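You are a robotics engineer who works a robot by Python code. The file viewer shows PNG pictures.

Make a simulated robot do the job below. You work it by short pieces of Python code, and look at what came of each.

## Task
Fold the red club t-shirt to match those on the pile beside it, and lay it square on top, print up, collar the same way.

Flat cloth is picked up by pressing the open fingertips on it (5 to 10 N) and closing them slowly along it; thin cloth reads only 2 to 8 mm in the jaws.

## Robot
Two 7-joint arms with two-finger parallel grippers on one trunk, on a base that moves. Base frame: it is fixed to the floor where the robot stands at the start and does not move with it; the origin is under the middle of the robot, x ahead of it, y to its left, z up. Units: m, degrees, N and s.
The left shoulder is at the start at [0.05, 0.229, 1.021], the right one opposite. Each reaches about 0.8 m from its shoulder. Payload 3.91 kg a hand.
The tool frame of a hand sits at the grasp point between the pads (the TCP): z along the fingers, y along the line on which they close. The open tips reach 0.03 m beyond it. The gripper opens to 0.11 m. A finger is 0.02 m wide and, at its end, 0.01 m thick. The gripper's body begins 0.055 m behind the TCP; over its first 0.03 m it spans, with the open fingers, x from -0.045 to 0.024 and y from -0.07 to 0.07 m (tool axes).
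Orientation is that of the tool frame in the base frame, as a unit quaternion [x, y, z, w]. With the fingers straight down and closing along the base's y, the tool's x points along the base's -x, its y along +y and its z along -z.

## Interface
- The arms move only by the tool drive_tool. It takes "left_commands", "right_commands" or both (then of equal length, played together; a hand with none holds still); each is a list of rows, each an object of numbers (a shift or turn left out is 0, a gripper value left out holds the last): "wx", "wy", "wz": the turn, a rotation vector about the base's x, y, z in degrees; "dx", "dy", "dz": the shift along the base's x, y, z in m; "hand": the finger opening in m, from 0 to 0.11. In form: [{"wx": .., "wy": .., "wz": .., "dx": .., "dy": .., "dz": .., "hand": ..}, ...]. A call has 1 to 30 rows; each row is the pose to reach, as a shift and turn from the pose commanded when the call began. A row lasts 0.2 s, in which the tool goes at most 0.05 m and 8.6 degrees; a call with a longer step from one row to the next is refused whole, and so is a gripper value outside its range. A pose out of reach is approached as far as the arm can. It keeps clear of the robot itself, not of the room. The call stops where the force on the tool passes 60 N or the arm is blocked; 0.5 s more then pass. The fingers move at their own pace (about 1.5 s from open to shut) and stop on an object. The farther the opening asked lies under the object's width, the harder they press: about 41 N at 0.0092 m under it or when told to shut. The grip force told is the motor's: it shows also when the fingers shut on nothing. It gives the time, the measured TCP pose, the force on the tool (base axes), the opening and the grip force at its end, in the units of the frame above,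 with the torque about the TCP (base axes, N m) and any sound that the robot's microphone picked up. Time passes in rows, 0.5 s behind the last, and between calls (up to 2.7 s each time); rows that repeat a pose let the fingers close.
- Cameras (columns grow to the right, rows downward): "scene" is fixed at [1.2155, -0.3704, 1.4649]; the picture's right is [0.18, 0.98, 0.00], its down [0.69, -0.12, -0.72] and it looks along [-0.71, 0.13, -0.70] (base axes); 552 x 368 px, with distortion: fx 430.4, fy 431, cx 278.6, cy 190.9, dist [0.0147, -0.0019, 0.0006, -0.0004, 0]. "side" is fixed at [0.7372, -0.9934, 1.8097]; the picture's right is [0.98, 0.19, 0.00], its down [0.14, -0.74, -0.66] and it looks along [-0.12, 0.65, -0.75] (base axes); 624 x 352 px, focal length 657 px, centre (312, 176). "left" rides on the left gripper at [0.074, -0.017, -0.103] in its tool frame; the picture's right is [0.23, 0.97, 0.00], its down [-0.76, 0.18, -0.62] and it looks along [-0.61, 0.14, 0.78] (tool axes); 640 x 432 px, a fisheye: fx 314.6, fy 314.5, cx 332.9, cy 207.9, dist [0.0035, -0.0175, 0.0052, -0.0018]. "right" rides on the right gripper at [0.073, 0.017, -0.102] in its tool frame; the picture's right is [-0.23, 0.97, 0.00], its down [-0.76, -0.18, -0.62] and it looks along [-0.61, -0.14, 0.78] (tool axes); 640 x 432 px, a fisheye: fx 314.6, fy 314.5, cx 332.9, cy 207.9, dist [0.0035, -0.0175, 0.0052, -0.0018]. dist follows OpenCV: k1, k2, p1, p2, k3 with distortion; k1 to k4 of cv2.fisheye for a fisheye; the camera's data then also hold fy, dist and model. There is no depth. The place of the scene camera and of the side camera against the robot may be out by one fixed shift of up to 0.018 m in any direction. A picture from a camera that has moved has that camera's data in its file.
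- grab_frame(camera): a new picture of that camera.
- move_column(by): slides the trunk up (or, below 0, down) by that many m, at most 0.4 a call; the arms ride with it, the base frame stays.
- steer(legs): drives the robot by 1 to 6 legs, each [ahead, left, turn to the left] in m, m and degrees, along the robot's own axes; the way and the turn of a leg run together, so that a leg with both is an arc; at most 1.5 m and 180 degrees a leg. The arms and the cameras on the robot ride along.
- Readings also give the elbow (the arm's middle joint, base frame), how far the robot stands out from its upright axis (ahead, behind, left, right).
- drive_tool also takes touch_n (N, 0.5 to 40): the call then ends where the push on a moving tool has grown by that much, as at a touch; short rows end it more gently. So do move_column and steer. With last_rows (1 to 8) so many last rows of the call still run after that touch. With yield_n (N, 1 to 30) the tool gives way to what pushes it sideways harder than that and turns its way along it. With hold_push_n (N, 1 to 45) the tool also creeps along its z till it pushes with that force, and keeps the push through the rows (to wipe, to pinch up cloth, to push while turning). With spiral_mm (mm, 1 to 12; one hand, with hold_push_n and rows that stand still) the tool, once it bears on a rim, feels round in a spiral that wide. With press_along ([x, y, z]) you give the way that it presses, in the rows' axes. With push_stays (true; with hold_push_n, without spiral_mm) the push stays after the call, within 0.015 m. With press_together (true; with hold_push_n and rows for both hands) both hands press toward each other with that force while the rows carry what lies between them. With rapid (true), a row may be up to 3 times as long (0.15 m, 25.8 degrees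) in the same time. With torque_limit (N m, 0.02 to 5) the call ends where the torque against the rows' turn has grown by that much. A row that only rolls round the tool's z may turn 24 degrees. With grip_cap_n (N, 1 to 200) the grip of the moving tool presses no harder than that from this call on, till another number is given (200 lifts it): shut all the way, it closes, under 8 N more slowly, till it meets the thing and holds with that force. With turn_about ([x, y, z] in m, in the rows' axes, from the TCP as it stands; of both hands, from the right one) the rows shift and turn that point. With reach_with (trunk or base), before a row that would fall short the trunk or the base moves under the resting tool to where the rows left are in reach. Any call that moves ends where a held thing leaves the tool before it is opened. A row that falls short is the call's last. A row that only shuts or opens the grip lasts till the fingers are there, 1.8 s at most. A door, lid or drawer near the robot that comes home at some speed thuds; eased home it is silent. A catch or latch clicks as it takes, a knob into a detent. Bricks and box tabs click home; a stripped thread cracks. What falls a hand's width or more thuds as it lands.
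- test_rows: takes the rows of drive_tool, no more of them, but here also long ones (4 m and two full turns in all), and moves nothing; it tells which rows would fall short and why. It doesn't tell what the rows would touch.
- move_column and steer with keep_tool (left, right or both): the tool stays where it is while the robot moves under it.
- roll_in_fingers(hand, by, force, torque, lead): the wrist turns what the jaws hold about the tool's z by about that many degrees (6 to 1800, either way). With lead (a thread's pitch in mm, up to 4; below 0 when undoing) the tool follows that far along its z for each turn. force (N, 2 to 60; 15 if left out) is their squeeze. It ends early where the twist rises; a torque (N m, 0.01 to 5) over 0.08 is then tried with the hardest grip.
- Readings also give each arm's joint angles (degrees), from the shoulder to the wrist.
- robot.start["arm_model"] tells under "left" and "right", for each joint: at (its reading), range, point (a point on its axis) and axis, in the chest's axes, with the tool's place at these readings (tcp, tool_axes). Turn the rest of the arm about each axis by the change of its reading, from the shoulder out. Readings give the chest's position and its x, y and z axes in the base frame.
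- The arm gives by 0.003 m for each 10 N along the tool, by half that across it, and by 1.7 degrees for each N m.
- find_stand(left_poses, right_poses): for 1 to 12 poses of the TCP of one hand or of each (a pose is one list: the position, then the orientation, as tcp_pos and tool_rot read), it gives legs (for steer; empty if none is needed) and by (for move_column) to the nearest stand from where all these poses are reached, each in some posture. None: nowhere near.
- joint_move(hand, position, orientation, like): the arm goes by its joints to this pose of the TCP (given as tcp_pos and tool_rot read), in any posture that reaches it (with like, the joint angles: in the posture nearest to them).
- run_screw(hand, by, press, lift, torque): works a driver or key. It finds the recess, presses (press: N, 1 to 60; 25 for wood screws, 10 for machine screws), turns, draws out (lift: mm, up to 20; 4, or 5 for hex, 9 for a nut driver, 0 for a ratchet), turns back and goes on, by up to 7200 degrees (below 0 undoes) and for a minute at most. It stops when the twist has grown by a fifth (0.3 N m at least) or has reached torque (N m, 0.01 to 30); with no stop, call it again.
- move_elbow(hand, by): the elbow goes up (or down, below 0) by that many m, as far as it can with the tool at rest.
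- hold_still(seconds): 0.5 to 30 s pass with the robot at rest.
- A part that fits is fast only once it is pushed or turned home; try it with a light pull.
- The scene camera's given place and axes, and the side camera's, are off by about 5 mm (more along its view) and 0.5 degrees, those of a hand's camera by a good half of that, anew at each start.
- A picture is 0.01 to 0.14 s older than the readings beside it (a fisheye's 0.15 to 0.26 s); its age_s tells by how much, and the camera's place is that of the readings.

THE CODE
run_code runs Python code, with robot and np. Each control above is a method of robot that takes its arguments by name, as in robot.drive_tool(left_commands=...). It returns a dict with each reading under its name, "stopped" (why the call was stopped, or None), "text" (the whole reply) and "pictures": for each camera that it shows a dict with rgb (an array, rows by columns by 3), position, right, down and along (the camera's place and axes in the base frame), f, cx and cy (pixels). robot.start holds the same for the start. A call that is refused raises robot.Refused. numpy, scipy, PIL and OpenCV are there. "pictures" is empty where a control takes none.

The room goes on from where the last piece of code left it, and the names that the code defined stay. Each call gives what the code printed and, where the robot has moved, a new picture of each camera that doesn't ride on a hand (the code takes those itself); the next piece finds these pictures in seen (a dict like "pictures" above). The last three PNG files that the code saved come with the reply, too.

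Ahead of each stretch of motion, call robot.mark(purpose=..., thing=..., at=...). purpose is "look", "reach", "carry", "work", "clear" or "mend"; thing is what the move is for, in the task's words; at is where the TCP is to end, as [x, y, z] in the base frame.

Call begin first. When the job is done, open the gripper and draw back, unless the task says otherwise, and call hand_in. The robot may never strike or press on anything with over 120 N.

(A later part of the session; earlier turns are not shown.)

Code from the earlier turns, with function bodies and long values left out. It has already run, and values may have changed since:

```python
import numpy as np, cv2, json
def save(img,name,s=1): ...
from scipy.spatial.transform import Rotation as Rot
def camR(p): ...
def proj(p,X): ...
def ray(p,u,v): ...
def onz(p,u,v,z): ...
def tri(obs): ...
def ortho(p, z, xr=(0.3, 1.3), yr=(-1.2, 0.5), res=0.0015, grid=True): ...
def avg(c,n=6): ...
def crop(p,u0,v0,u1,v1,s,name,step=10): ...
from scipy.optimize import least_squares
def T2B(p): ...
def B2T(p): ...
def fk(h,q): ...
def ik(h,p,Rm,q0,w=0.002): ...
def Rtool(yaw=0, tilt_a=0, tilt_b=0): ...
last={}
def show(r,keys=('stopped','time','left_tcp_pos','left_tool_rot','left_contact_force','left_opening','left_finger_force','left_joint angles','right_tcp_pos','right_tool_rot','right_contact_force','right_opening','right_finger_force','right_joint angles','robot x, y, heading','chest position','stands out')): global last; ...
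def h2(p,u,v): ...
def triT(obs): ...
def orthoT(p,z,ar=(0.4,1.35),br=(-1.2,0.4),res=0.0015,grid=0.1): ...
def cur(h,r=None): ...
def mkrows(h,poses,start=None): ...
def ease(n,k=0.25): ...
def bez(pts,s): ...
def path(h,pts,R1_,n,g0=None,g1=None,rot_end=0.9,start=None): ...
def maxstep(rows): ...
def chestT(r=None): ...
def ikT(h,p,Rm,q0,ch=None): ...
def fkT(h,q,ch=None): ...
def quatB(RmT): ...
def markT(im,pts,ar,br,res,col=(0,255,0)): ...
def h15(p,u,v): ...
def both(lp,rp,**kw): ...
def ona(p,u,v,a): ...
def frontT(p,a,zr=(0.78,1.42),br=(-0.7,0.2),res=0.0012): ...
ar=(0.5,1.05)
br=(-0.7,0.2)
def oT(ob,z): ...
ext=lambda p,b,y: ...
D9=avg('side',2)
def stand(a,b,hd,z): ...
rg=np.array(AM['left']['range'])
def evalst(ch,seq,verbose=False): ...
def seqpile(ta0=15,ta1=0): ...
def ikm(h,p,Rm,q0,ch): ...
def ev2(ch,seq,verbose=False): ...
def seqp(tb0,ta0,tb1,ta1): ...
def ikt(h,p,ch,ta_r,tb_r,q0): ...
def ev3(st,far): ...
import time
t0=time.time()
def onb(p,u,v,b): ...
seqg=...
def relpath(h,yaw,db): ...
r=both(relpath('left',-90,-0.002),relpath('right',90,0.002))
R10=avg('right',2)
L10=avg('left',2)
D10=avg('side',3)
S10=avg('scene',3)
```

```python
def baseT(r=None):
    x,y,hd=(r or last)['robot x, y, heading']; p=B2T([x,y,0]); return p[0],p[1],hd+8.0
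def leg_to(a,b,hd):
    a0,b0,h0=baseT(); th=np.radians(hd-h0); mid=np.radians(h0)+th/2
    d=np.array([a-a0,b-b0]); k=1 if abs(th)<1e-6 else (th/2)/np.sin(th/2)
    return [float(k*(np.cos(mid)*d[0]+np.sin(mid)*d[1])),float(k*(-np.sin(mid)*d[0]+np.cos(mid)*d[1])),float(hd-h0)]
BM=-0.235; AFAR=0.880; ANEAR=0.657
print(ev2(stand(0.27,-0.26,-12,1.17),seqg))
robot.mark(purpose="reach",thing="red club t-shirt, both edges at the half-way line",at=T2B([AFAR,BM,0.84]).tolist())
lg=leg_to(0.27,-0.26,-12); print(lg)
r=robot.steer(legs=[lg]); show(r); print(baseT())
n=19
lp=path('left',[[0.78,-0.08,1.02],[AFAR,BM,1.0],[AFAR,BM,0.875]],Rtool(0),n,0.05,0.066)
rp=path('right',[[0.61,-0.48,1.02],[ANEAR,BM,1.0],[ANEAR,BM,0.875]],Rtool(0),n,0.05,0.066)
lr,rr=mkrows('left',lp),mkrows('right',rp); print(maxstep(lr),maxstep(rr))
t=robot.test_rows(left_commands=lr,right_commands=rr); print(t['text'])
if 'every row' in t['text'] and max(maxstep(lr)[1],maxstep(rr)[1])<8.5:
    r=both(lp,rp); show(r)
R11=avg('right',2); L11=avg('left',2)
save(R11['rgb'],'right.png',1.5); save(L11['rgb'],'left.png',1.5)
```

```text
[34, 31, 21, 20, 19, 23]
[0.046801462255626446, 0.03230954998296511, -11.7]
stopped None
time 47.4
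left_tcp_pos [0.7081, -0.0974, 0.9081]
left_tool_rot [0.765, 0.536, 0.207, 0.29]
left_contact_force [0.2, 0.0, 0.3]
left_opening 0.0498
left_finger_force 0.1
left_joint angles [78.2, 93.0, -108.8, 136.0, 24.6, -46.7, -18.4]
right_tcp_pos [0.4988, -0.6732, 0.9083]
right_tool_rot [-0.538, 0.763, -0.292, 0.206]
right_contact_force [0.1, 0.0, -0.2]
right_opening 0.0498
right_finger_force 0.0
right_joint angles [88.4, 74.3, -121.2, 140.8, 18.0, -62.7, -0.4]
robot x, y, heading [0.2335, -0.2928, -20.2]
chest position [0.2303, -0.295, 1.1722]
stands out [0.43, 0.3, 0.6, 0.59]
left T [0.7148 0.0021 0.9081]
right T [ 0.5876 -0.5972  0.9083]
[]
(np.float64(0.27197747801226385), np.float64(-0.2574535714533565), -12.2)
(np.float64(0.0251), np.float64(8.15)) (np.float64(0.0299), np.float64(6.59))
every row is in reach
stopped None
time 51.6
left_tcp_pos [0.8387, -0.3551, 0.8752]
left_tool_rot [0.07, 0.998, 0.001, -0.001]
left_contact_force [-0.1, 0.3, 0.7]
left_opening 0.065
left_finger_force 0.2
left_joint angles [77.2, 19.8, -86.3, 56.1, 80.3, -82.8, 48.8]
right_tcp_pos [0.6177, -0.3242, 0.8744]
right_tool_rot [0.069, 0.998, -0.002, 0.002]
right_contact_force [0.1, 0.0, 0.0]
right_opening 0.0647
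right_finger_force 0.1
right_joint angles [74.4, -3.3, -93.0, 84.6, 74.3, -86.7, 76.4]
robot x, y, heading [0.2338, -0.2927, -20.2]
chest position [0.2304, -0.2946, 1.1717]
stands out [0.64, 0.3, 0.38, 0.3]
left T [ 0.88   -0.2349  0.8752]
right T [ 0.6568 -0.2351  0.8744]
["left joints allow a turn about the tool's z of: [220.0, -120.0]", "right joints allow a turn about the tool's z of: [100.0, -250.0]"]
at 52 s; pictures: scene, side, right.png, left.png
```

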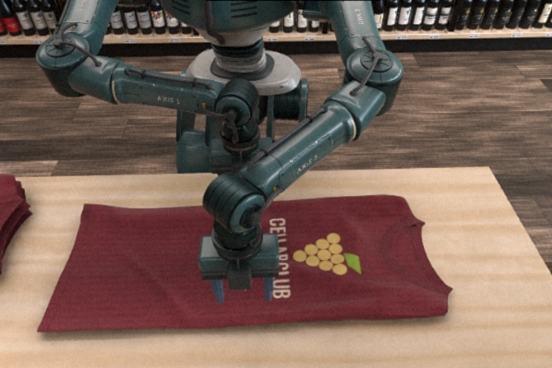

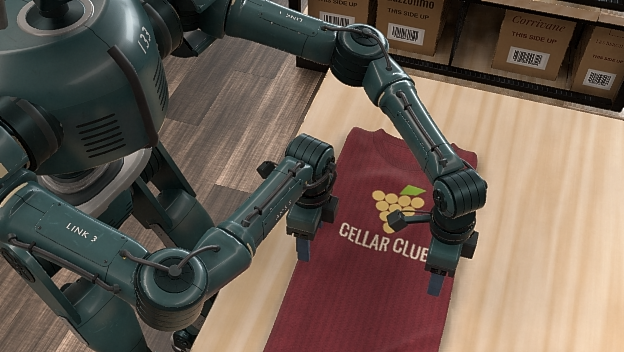

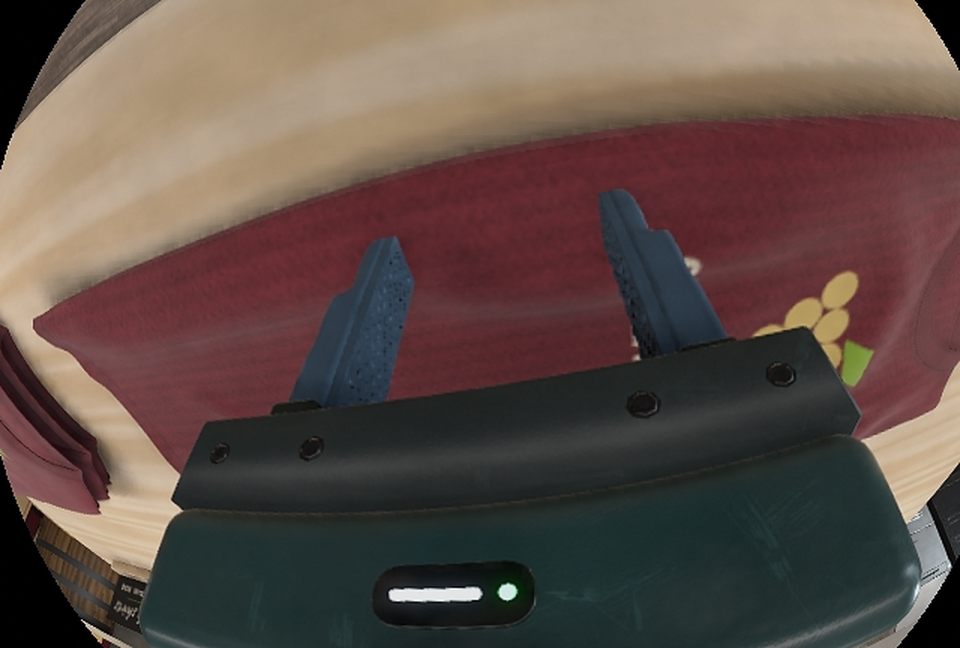

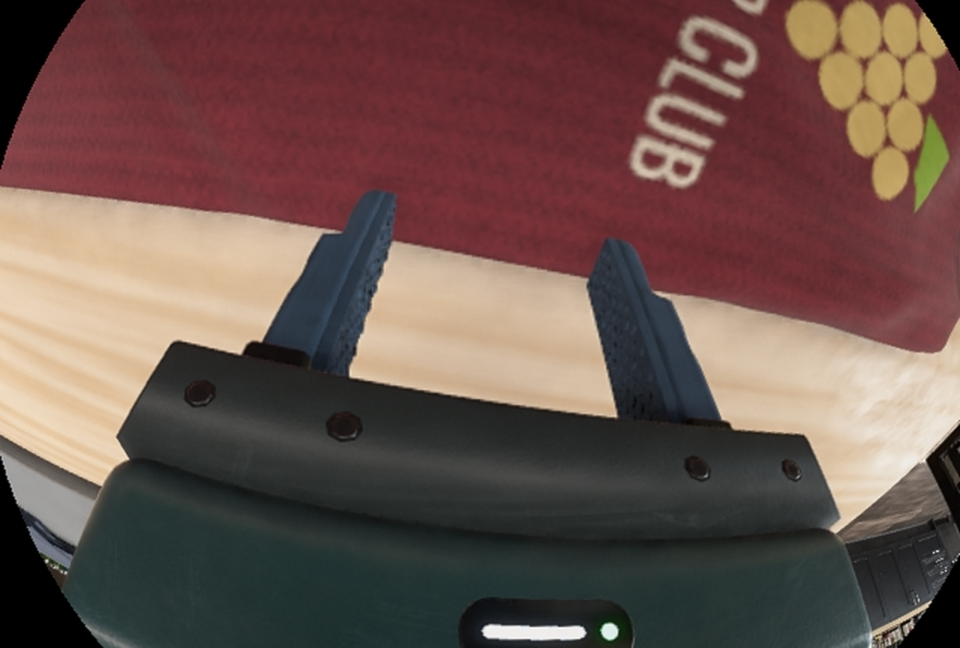

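```python
ar2=(0.55,1.0); br2=(-0.6,0.15)
pts=[(a,BM+s*0.038) for a in (AFAR,ANEAR) for s in (-1,1)]
save(np.vstack([markT(orthoT(L11,0.812,ar2,br2,0.0008),pts,ar2,br2,0.0008),markT(orthoT(R11,0.812,ar2,br2,0.0008),pts,ar2,br2,0.0008)]),'o1.png')
print('B corner',triT([h15(L11,690,186),(D10,429.5,263.5),(S10,287,299)]))
print('grape',triT([h15(L11,812,28),(D10,390,227.5),(S10,299.5,256)]))
```

```text
B corner (array([ 0.8551, -0.1696,  0.8074]), [array([-10.8,  -8.9]), array([ 0.7, -6.7]), array([-1.6,  2.8])])
grape (array([ 0.7729, -0.141 ,  0.8225]), [array([ 7.7, -3.9]), array([1.1, 0.8]), array([-0.9,  1.5])])
at 52 s; pictures: o1.png
```

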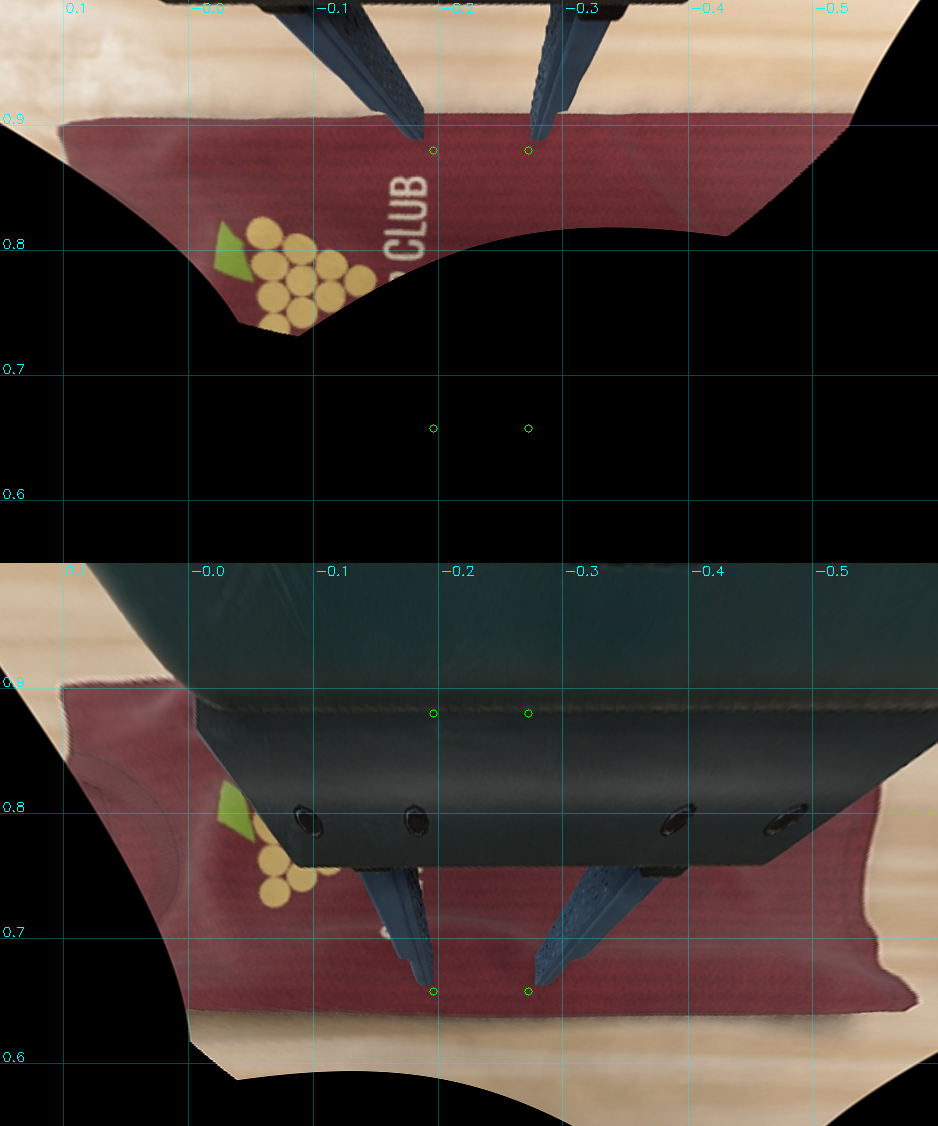

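```python
AFAR=0.884; ANEAR=0.659
zs=[0.866,0.856,0.848,0.843,0.839,0.836,0.833,0.830,0.827,0.824]
r=both([([AFAR,BM,z],Rtool(0),None) for z in zs],[([ANEAR,BM,z],Rtool(0),None) for z in zs],touch_n=3); show(r)
if r['stopped'] and 'force on the tool changed' in r['stopped'] and cur('left')[0][2]<0.84:
    robot.mark(purpose="work",thing="red club t-shirt, pinch at the half-way line",at=T2B([AFAR,BM,0.832]).tolist())
    rows=[dict(dz=0.0) for _ in range(4)]+[dict(hand=float(g)) for g in [0.060,0.054,0.048,0.042,0.036,0.030,0.024,0.018,0.012,0.006,0.0]]+[dict(hand=0.0)]*2
    r=robot.drive_tool(left_commands=rows,right_commands=rows,hold_push_n=7); show(r)
R12=avg('right',2); L12=avg('left',2)
save(R12['rgb'],'right.png',1.5); save(L12['rgb'],'left.png',1.5)
```

```text
stopped stopped in row 9 (right hand): the force on the tool changed by as much as was asked; the commanded pose now lies on the row's line, as far along as the tool got
time 54.5
left_tcp_pos [0.8424, -0.3563, 0.8335]
left_tool_rot [0.07, 0.998, 0.0, 0.0]
left_contact_force [0.4, 0.3, 2.3]
left_opening 0.065
left_finger_force 0.1
left_joint angles [73.3, 16.9, -86.3, 49.8, 78.5, -78.8, 45.8]
right_tcp_pos [0.62, -0.3249, 0.8341]
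right_tool_rot [0.069, 0.998, 0.002, -0.001]
right_contact_force [-0.2, -0.1, 1.8]
right_opening 0.0647
right_finger_force 0.0
right_joint angles [70.4, -3.8, -95.3, 80.6, 71.4, -83.0, 74.0]
robot x, y, heading [0.2338, -0.2927, -20.2]
chest position [0.23, -0.2946, 1.1716]
stands out [0.64, 0.3, 0.36, 0.3]
left T [ 0.8838 -0.2356  0.8335]
right T [ 0.6592 -0.2355  0.8341]
["left joints allow a turn about the tool's z of: [210.0, -130.0]", "right joints allow a turn about the tool's z of: [130.0, -240.0]"]
stopped None
time 69.2
left_tcp_pos [0.8426, -0.3565, 0.8326]
left_tool_rot [0.07, 0.998, -0.003, 0.002]
left_contact_force [-0.6, -0.5, 7.0]
left_opening 0.0087
left_finger_force 10.7
left_joint angles [72.9, 17.0, -85.9, 49.8, 78.1, -78.4, 45.6]
right_tcp_pos [0.6196, -0.3241, 0.8327]
right_tool_rot [0.069, 0.998, 0.004, -0.002]
right_contact_force [0.1, -0.6, 6.6]
right_opening 0.009
right_finger_force 8.6
right_joint angles [69.9, -3.8, -95.1, 80.4, 71.1, -83.0, 73.8]
robot x, y, heading [0.2338, -0.2927, -20.2]
chest position [0.2292, -0.2948, 1.1714]
stands out [0.64, 0.3, 0.36, 0.3]
left T [ 0.884  -0.2358  0.8326]
right T [ 0.6587 -0.2347  0.8327]
['left_mean force: [-0.3, -0.19, 6.81]', 'right_mean force: [-0.17, -0.42, 6.82]', "left joints allow a turn about the tool's z of: [210.0, -130.0]", "right joints allow a turn about the tool's z of: [130.0, -240.0]"]
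at 69 s; pictures: scene, side, right.png, left.png
```

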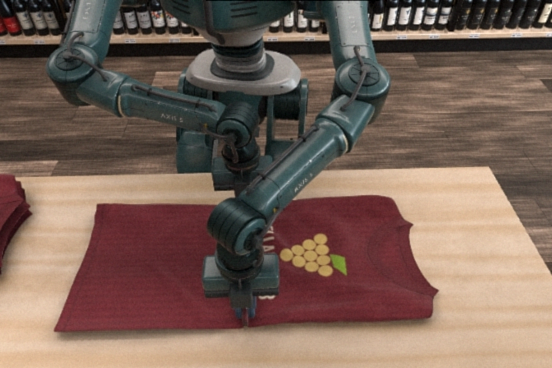

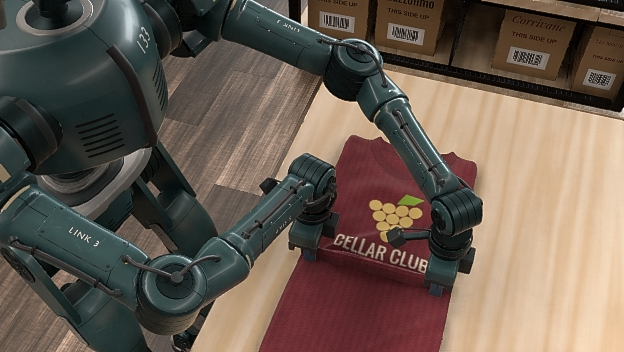

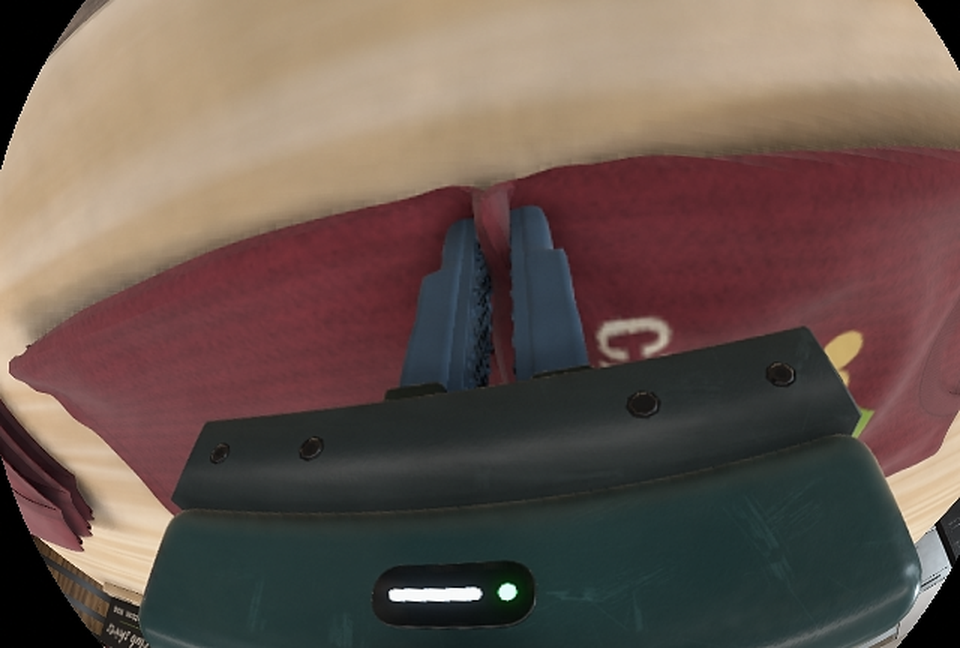

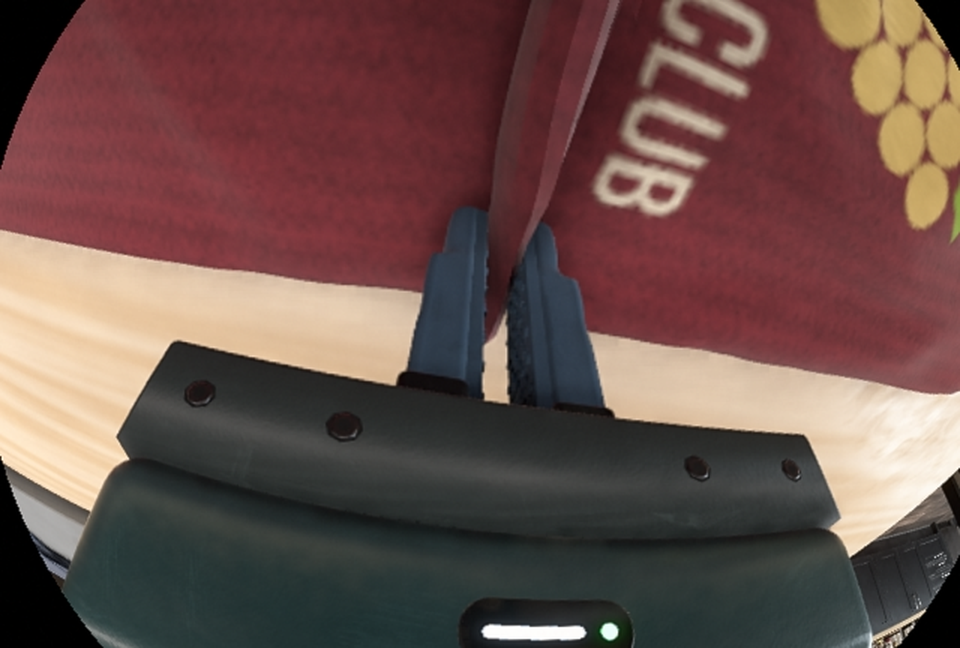

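```python
a0,b0,h0=baseT()
def asif(st,p,Rm):
    # pose that stands to the robot now as (p,Rm) will stand to it at stand st
    Rz=Rot.from_rotvec([0,0,np.radians(h0-st[2])]).as_matrix()
    return Rz@(np.asarray(p,float)-[st[0],st[1],0])+[a0,b0,0],Rz@Rm
def trial(st,tl,tr,ztop=1.25):
    out={}
    for h,a,(ta0,tb0,ta1,tb1) in (('left',0.826,tl),('right',0.601,tr)):
        p0,_=cur(h)
        seq=[(p0+[0,0.05,0.15],Rtool(0,ta0/3,tb0/3),None)]
        for s,b,z in [(0,-0.68,ztop),(0.15,-0.72,1.20),(0.5,-0.86,1.06),(0.85,-0.98,0.94),(1,-1.025,0.895)]:
            seq.append((*asif(st,[a,b,z],Rtool(0,ta0+(ta1-ta0)*s,tb0+(tb1-tb0)*s)),None))
        out[h]=mkrows(h,seq)
    return robot.test_rows(left_commands=out['left'],right_commands=out['right'])['text']
for st in [(0.30,-0.90,-12.2),(0.31,-0.90,-12.2),(0.30,-0.92,-12.2),(0.29,-0.90,-17),(0.30,-0.88,-17)]:
    print(st,ev3((*st,1.17),'left'))
    print('   ',trial(st,(15,15,5,32),(12,33,0,35)))
```

```text
(0.3, -0.9, -12.2) [(23, 19, 0), (8, 9, 28), (11, 12, 39), (6, 0, 39)]
    left hand would fall short: row 6 (row 6: joint 2 at its end (1 is at the shoulder); short by 0.008 m and 0.0 degrees; the last pose is in reach with the trunk moved by -0.05 m; with reach_with the robot looks for a place from which the rows are in reach)
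(0.31, -0.9, -12.2) [(22, 19, 0), (9, 9, 28), (11, 11, 39), (4, 0, 39)]
    every row is in reach
(0.3, -0.92, -12.2) [(21, 19, 0), (13, 9, 28), (7, 13, 39), (6, 0, 39)]
    every row is in reach
(0.29, -0.9, -17) [(18, 19, 0), (15, 9, 28), (7, 17, 39), (12, 0, 38)]
    right hand would fall short: row 2 (row 2: the arm would meet the robot's body; short by 0.022 m and 2.0 degrees; another posture of the arm reaches the last pose; with reach_with the robot looks for a place from which the rows are in reach)
(0.3, -0.88, -17) [(19, 19, 0), (11, 9, 28), (11, 15, 39), (10, 0, 38)]
    every row is in reach
at 69 s; pictures: scene, side
```

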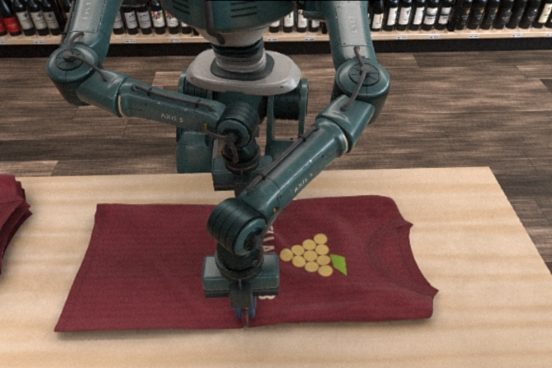

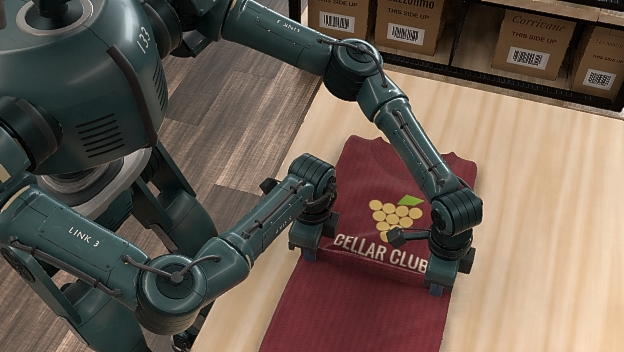

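```python
for st in [(0.30,-0.915,-12.2),(0.31,-0.91,-12.2),(0.31,-0.90,-12.2)]:
    for tl,tr in [((8,15,3,32),(6,33,0,35)),((5,10,0,32),(0,35,0,35)),((0,10,0,30),(0,25,0,35))]:
        print(st,tl,tr,trial(st,tl,tr,1.245))
```

```text
(0.3, -0.915, -12.2) (8, 15, 3, 32) (6, 33, 0, 35) every row is in reach
(0.3, -0.915, -12.2) (5, 10, 0, 32) (0, 35, 0, 35) left hand would fall short: row 6 (row 6: joint 2 at its end (1 is at the shoulder); short by 0.007 m and 0.0 degrees; the last pose is in reach with the trunk moved by -0.05 m; with reach_with the robot looks for a place from which the rows are in reach)
(0.3, -0.915, -12.2) (0, 10, 0, 30) (0, 25, 0, 35) right hand would fall short: row 2, 3 (row 2: the arm would meet the robot's body; short by 0.059 m and 3.0 degrees; another posture of the arm reaches the last pose; with reach_with the robot looks for a place from which the rows are in reach)
(0.31, -0.91, -12.2) (8, 15, 3, 32) (6, 33, 0, 35) every row is in reach
(0.31, -0.91, -12.2) (5, 10, 0, 32) (0, 35, 0, 35) every row is in reach
(0.31, -0.91, -12.2) (0, 10, 0, 30) (0, 25, 0, 35) right hand would fall short: row 2 (row 2: the arm would meet the robot's body; short by 0.047 m and 2.0 degrees; another posture of the arm reaches the last pose; with reach_with the robot looks for a place from which the rows are in reach)
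(0.31, -0.9, -12.2) (8, 15, 3, 32) (6, 33, 0, 35) left hand would fall short: row 6 (row 6: joint 2 at its end (1 is at the shoulder); short by 0.007 m and 0.0 degrees; the last pose is in reach with the trunk moved by -0.05 m; with reach_with the robot looks for a place from which the rows are in reach)
(0.31, -0.9, -12.2) (5, 10, 0, 32) (0, 35, 0, 35) left hand would fall short: row 6 (row 6: joint 2 at its end (1 is at the shoulder); short by 0.011 m and 1.0 degrees; the last pose is in reach with the trunk moved by -0.1 m; with reach_with the robot looks for a place from which the rows are in reach)
(0.31, -0.9, -12.2) (0, 10, 0, 30) (0, 25, 0, 35) left hand would fall short: row 6 (row 6: joint 2 at its end (1 is at the shoulder); short by 0.008 m and 0.0 degrees; the last pose is in reach with the trunk moved by -0.05 m; with reach_with the robot looks for a place from which the rows are in reach)
right hand would fall short: row 2 (row 2: the arm would meet the robot's body; short by 0.031 m and 2.0 degrees; another posture of the arm reaches the last pose; with reach_with the robot looks for a place from which the rows are in reach)
at 69 s; pictures: scene, side
```

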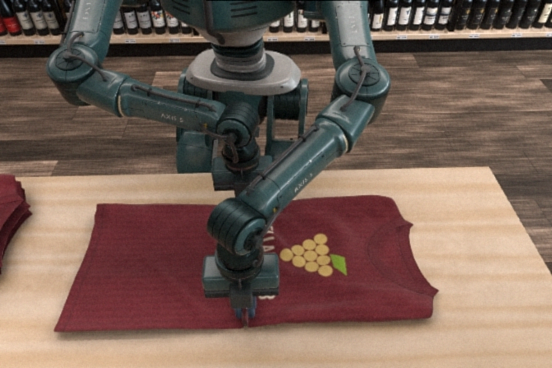

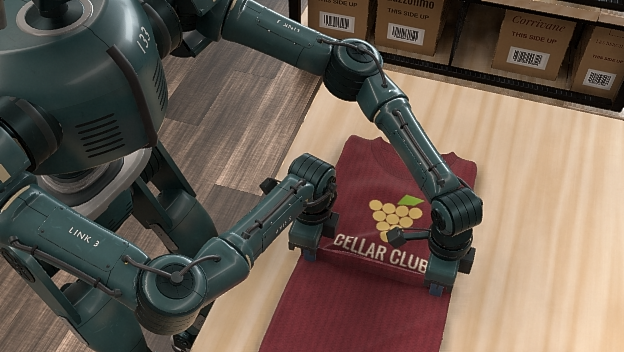

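```python
def tip2tcp(tip,Rm): return np.asarray(tip,float)-0.03*Rm[:,2]
def trial2(st,tl,tr,bs=-0.645):
    out={}
    for h,a,(ta0,tb0,ta1,tb1) in (('left',0.826,tl),('right',0.601,tr)):
        p0,_=cur(h)
        seq=[(p0+[0,0.05,0.15],Rtool(0,ta0/3,tb0/3),None)]
        for s,b,z in [(0,bs,1.215),(0.1,-0.69,1.17),(0.5,-0.84,1.04),(0.85,-0.96,0.92),(1,-1.005,0.875)]:
            Rm=Rtool(0,ta0+(ta1-ta0)*s,tb0+(tb1-tb0)*s)
            seq.append((*asif(st,tip2tcp([a,b,z],Rm),Rm),None))
        out[h]=mkrows(h,seq)
    return robot.test_rows(left_commands=out['left'],right_commands=out['right'])['text']
for st in [(0.30,-0.915,-12.2),(0.31,-0.91,-12.2),(0.30,-0.90,-12.2),(0.29,-0.92,-12.2)]:
    for tl,tr in [((5,15,5,30),(5,45,0,38)),((5,20,5,28),(8,40,0,38))]:
        print(st,tl,tr,trial2(st,tl,tr)[:150])
```

```text
(0.3, -0.915, -12.2) (5, 15, 5, 30) (5, 45, 0, 38) every row is in reach
(0.3, -0.915, -12.2) (5, 20, 5, 28) (8, 40, 0, 38) every row is in reach
(0.31, -0.91, -12.2) (5, 15, 5, 30) (5, 45, 0, 38) every row is in reach
(0.31, -0.91, -12.2) (5, 20, 5, 28) (8, 40, 0, 38) every row is in reach
(0.3, -0.9, -12.2) (5, 15, 5, 30) (5, 45, 0, 38) every row is in reach
(0.3, -0.9, -12.2) (5, 20, 5, 28) (8, 40, 0, 38) every row is in reach
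(0.29, -0.92, -12.2) (5, 15, 5, 30) (5, 45, 0, 38) every row is in reach
(0.29, -0.92, -12.2) (5, 20, 5, 28) (8, 40, 0, 38) every row is in reach
at 69 s; pictures: scene, side
```

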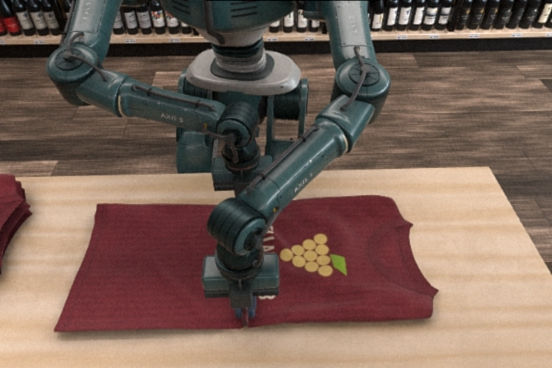

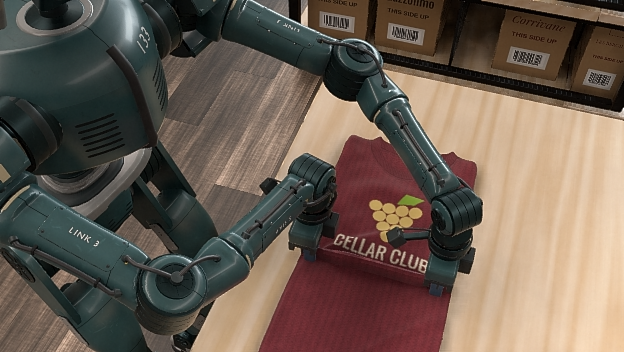

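```python
def tippose(h):
    p,Rm=cur(h); return p+0.03*Rm[:,2],Rm
def tippath(h,pts,R1_,n,g=0.0,rot_end=1.0):
    out=path(h,pts,R1_,n,None,g,rot_end,start=tippose(h))
    return [(tip2tcp(p,Rm),Rm,gg) for p,Rm,gg in out]
ST=(0.30,-0.91,-12.2)
tl,RL=asif(ST,[0.8275,-0.645,1.215],Rtool(0,5,20)); tr,RR=asif(ST,[0.6005,-0.645,1.215],Rtool(0,8,40)); print(tl,tr)
n=22
lp=tippath('left',[[0.8845,-0.225,0.88],[0.885,-0.08,1.06],[tl[0]+0.01,tl[1]-0.01,1.17],tl],RL,n)
rp=tippath('right',[[0.658,-0.225,0.88],[0.658,-0.08,1.06],[tr[0]+0.01,tr[1]-0.01,1.17],tr],RR,n)
lp=[lp[0]]+lp; rp=[rp[0]]+rp
lr,rr=mkrows('left',lp),mkrows('right',rp); print(maxstep(lr),maxstep(rr))
t=robot.test_rows(left_commands=lr,right_commands=rr); print(t['text'])
if 'every row' in t['text']:
    robot.mark(purpose="work",thing="red club t-shirt, lift by the half-way line to fold it in half",at=T2B(lp[-1][0]).tolist())
    r=both(lp,rp); show(r)
R13=avg('right',1); L13=avg('left',1)
save(R13['rgb'],'right.png',1.5); save(L13['rgb'],'left.png',1.5)
```

```text
[0.79976064 0.00768721 1.215     ] [0.57276064 0.00768721 1.215     ]
(np.float64(0.0285), np.float64(1.22)) (np.float64(0.0281), np.float64(2.37))
every row is in reach
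stopped None
time 74.2
left_tcp_pos [0.7892, -0.1127, 1.2392]
left_tool_rot [0.075, 0.981, 0.172, 0.054]
left_contact_force [-0.3, 0.2, -0.2]
left_opening 0.0084
left_finger_force 9.9
left_joint angles [139.6, 45.8, -118.8, 83.4, 102.2, -113.0, 38.0]
right_tcp_pos [0.5624, -0.091, 1.234]
right_tool_rot [0.089, 0.934, 0.334, 0.088]
right_contact_force [0.5, 0.2, -1.3]
right_opening 0.0084
right_finger_force 6.3
right_joint angles [112.2, -22.2, -67.1, 78.0, 96.3, -68.4, 98.2]
robot x, y, heading [0.2338, -0.2927, -20.2]
chest position [0.2306, -0.2947, 1.171]
stands out [0.51, 0.3, 0.51, 0.3]
left T [ 0.7972 -0.0018  1.2392]
right T [ 0.5696 -0.0118  1.234 ]
["left joints allow a turn about the tool's z of: [210.0, -140.0]", "right joints allow a turn about the tool's z of: [70.0, -270.0]"]
at 74 s; pictures: scene, side, right.png, left.png
```

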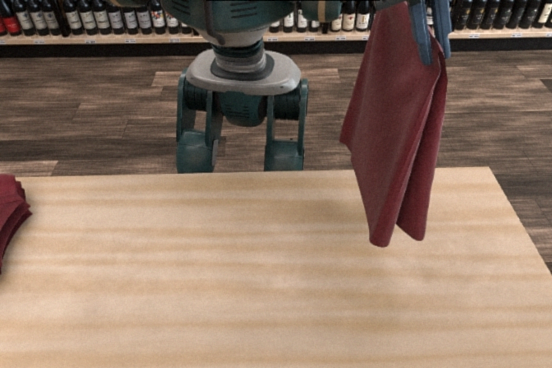

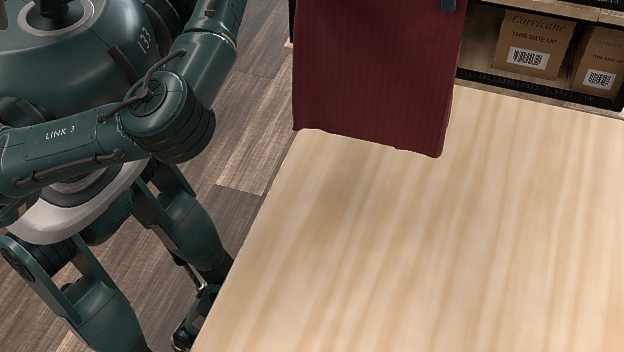

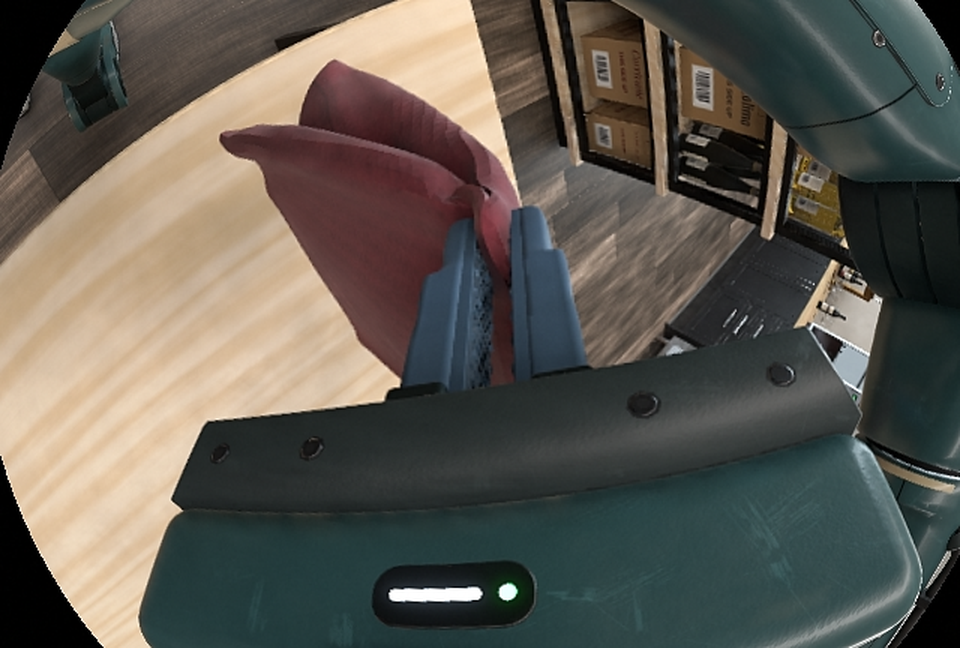

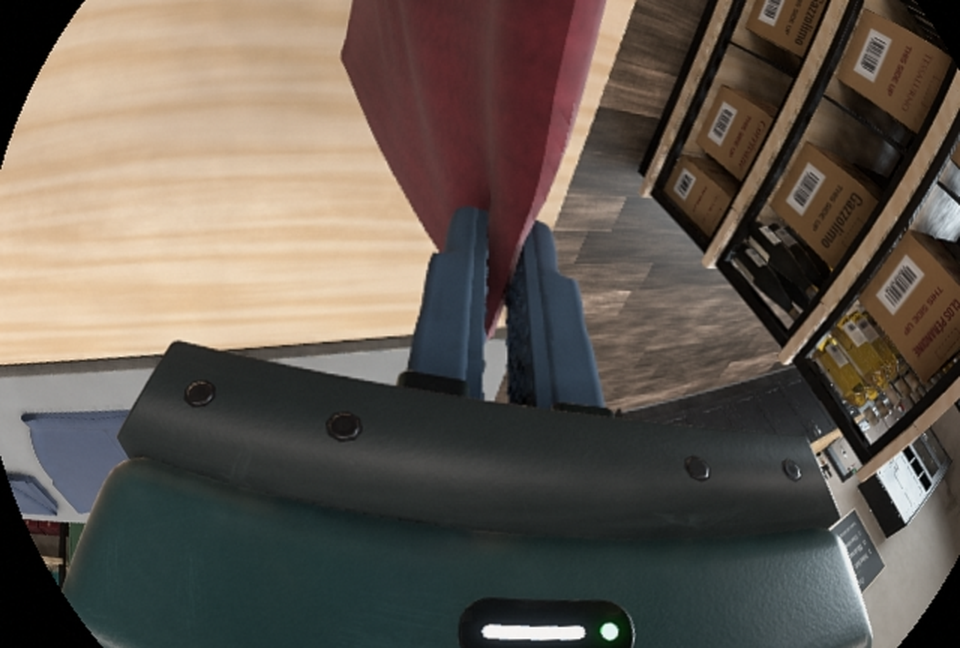

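```python
S13=avg('scene',3); D13=avg('side',3); R13=avg('right',1); L13=avg('left',1)
crop(S13,320,0,470,260,4,'c1.png'); crop(D13,270,0,480,180,5,'c2.png'); crop(R13,130,20,360,260,4,'c3.png')
print(tippose('left')[0],tippose('right')[0])
```

```text
[0.79974195 0.00856201 1.21114905] [0.57370343 0.00716902 1.21116103]
at 76 s; pictures: c1.png, c2.png, c3.png
```

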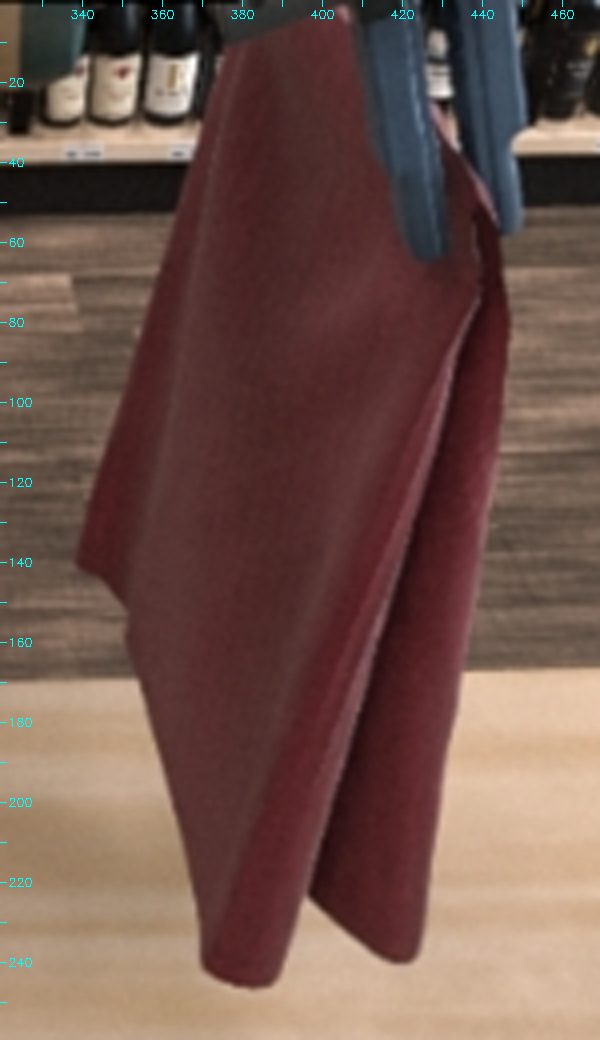

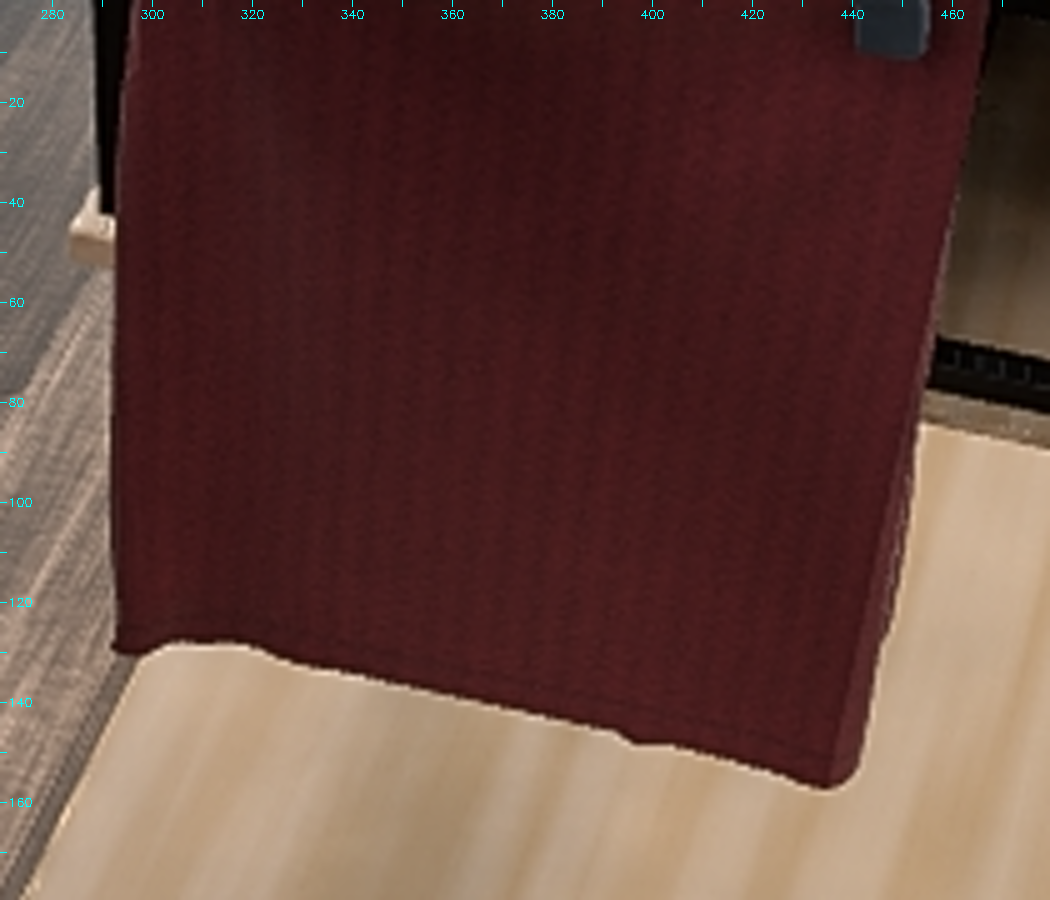

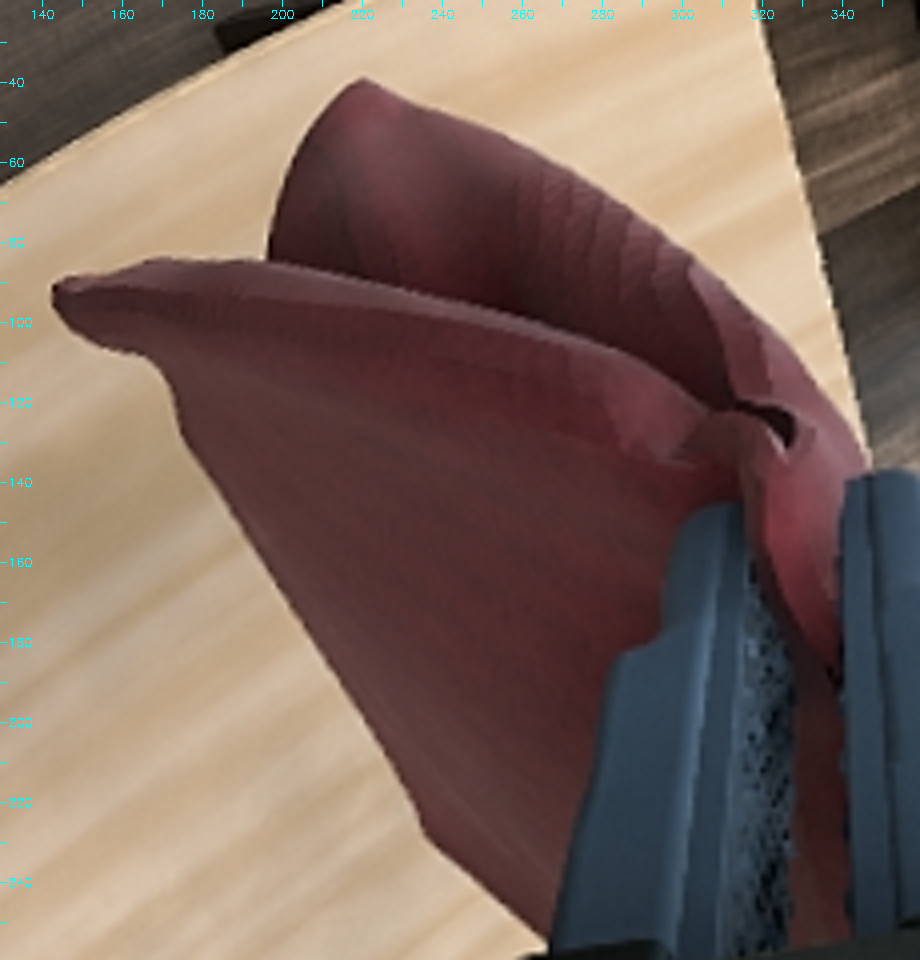

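```python
print('hem near',triT([(S13,338.5,141),(D13,292.5,129),(R13,143,93)]))
print('hem far',triT([(S13,377,246),(D13,435,157)]))
print('collar half far shoulder',ona(S13,421,240,0.82))
print('collar half near shoulder',ona(R13,220,39,0.555))
print('hem mid',onb(D13,360,138,-0.03))
```

```text
hem near (array([ 0.5514, -0.0413,  0.9196]), [array([ 1.9, -0.5]), array([ 3.7, -0.5]), array([-7.3, -1.3])])
hem far (array([ 0.8185, -0.0182,  0.9078]), [array([ 0.1, -0.2]), array([0.1, 0.2])])
collar half far shoulder [0.82       0.05086522 0.92122873]
collar half near shoulder [0.555      0.09691231 0.87605922]
hem mid [ 0.675 -0.03   0.923]
at 76 s; pictures: none, as the robot has not moved
```

```python
robot.mark(purpose="carry",thing="red club t-shirt, to the top of the pile",at=T2B([0.826,-1.01,0.90]).tolist())
lg=leg_to(*ST); print(lg)
r=robot.steer(legs=[lg]); show(r); print(baseT())
print(tippose('left')[0],tippose('right')[0])
R14=avg('right',1); L14=avg('left',1)
save(R14['rgb'],'right.png',1.5); save(L14['rgb'],'left.png',1.5)
save(np.hstack([orthoT(p,0.857,(0.5,0.95),(-1.1,-0.55),0.0008) for p in (L14,R14)]),'o1.png')
```

```text
[0.16504188149217716, -0.6320848360278661, 0.0]
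stopped None
time 81.6
left_tcp_pos [0.7255, -0.7577, 1.2391]
left_tool_rot [0.07, 0.981, 0.172, 0.053]
left_contact_force [-0.5, 0.1, -0.1]
left_opening 0.0084
left_finger_force 11.2
left_joint angles [139.6, 45.9, -118.8, 83.5, 102.2, -112.9, 38.1]
right_tcp_pos [0.4984, -0.7383, 1.2343]
right_tool_rot [0.083, 0.935, 0.335, 0.086]
right_contact_force [0.5, 0.3, -1.2]
right_opening 0.0084
right_finger_force 6.5
right_joint angles [112.3, -22.2, -67.1, 78.0, 96.3, -68.4, 98.2]
robot x, y, heading [0.1671, -0.948, -19.8]
chest position [0.1692, -0.9463, 1.171]
stands out [0.51, 0.3, 0.51, 0.3]
left T [ 0.8239 -0.6494  1.2391]
right T [ 0.5963 -0.6618  1.2343]
[]
(np.float64(0.2974098939968584), np.float64(-0.9155183039965816), -11.8)
[ 0.82631838 -0.63901279  1.21104425] [ 0.60017203 -0.64267493  1.21147199]
at 82 s; pictures: scene, side, right.png, left.png, o1.png
```

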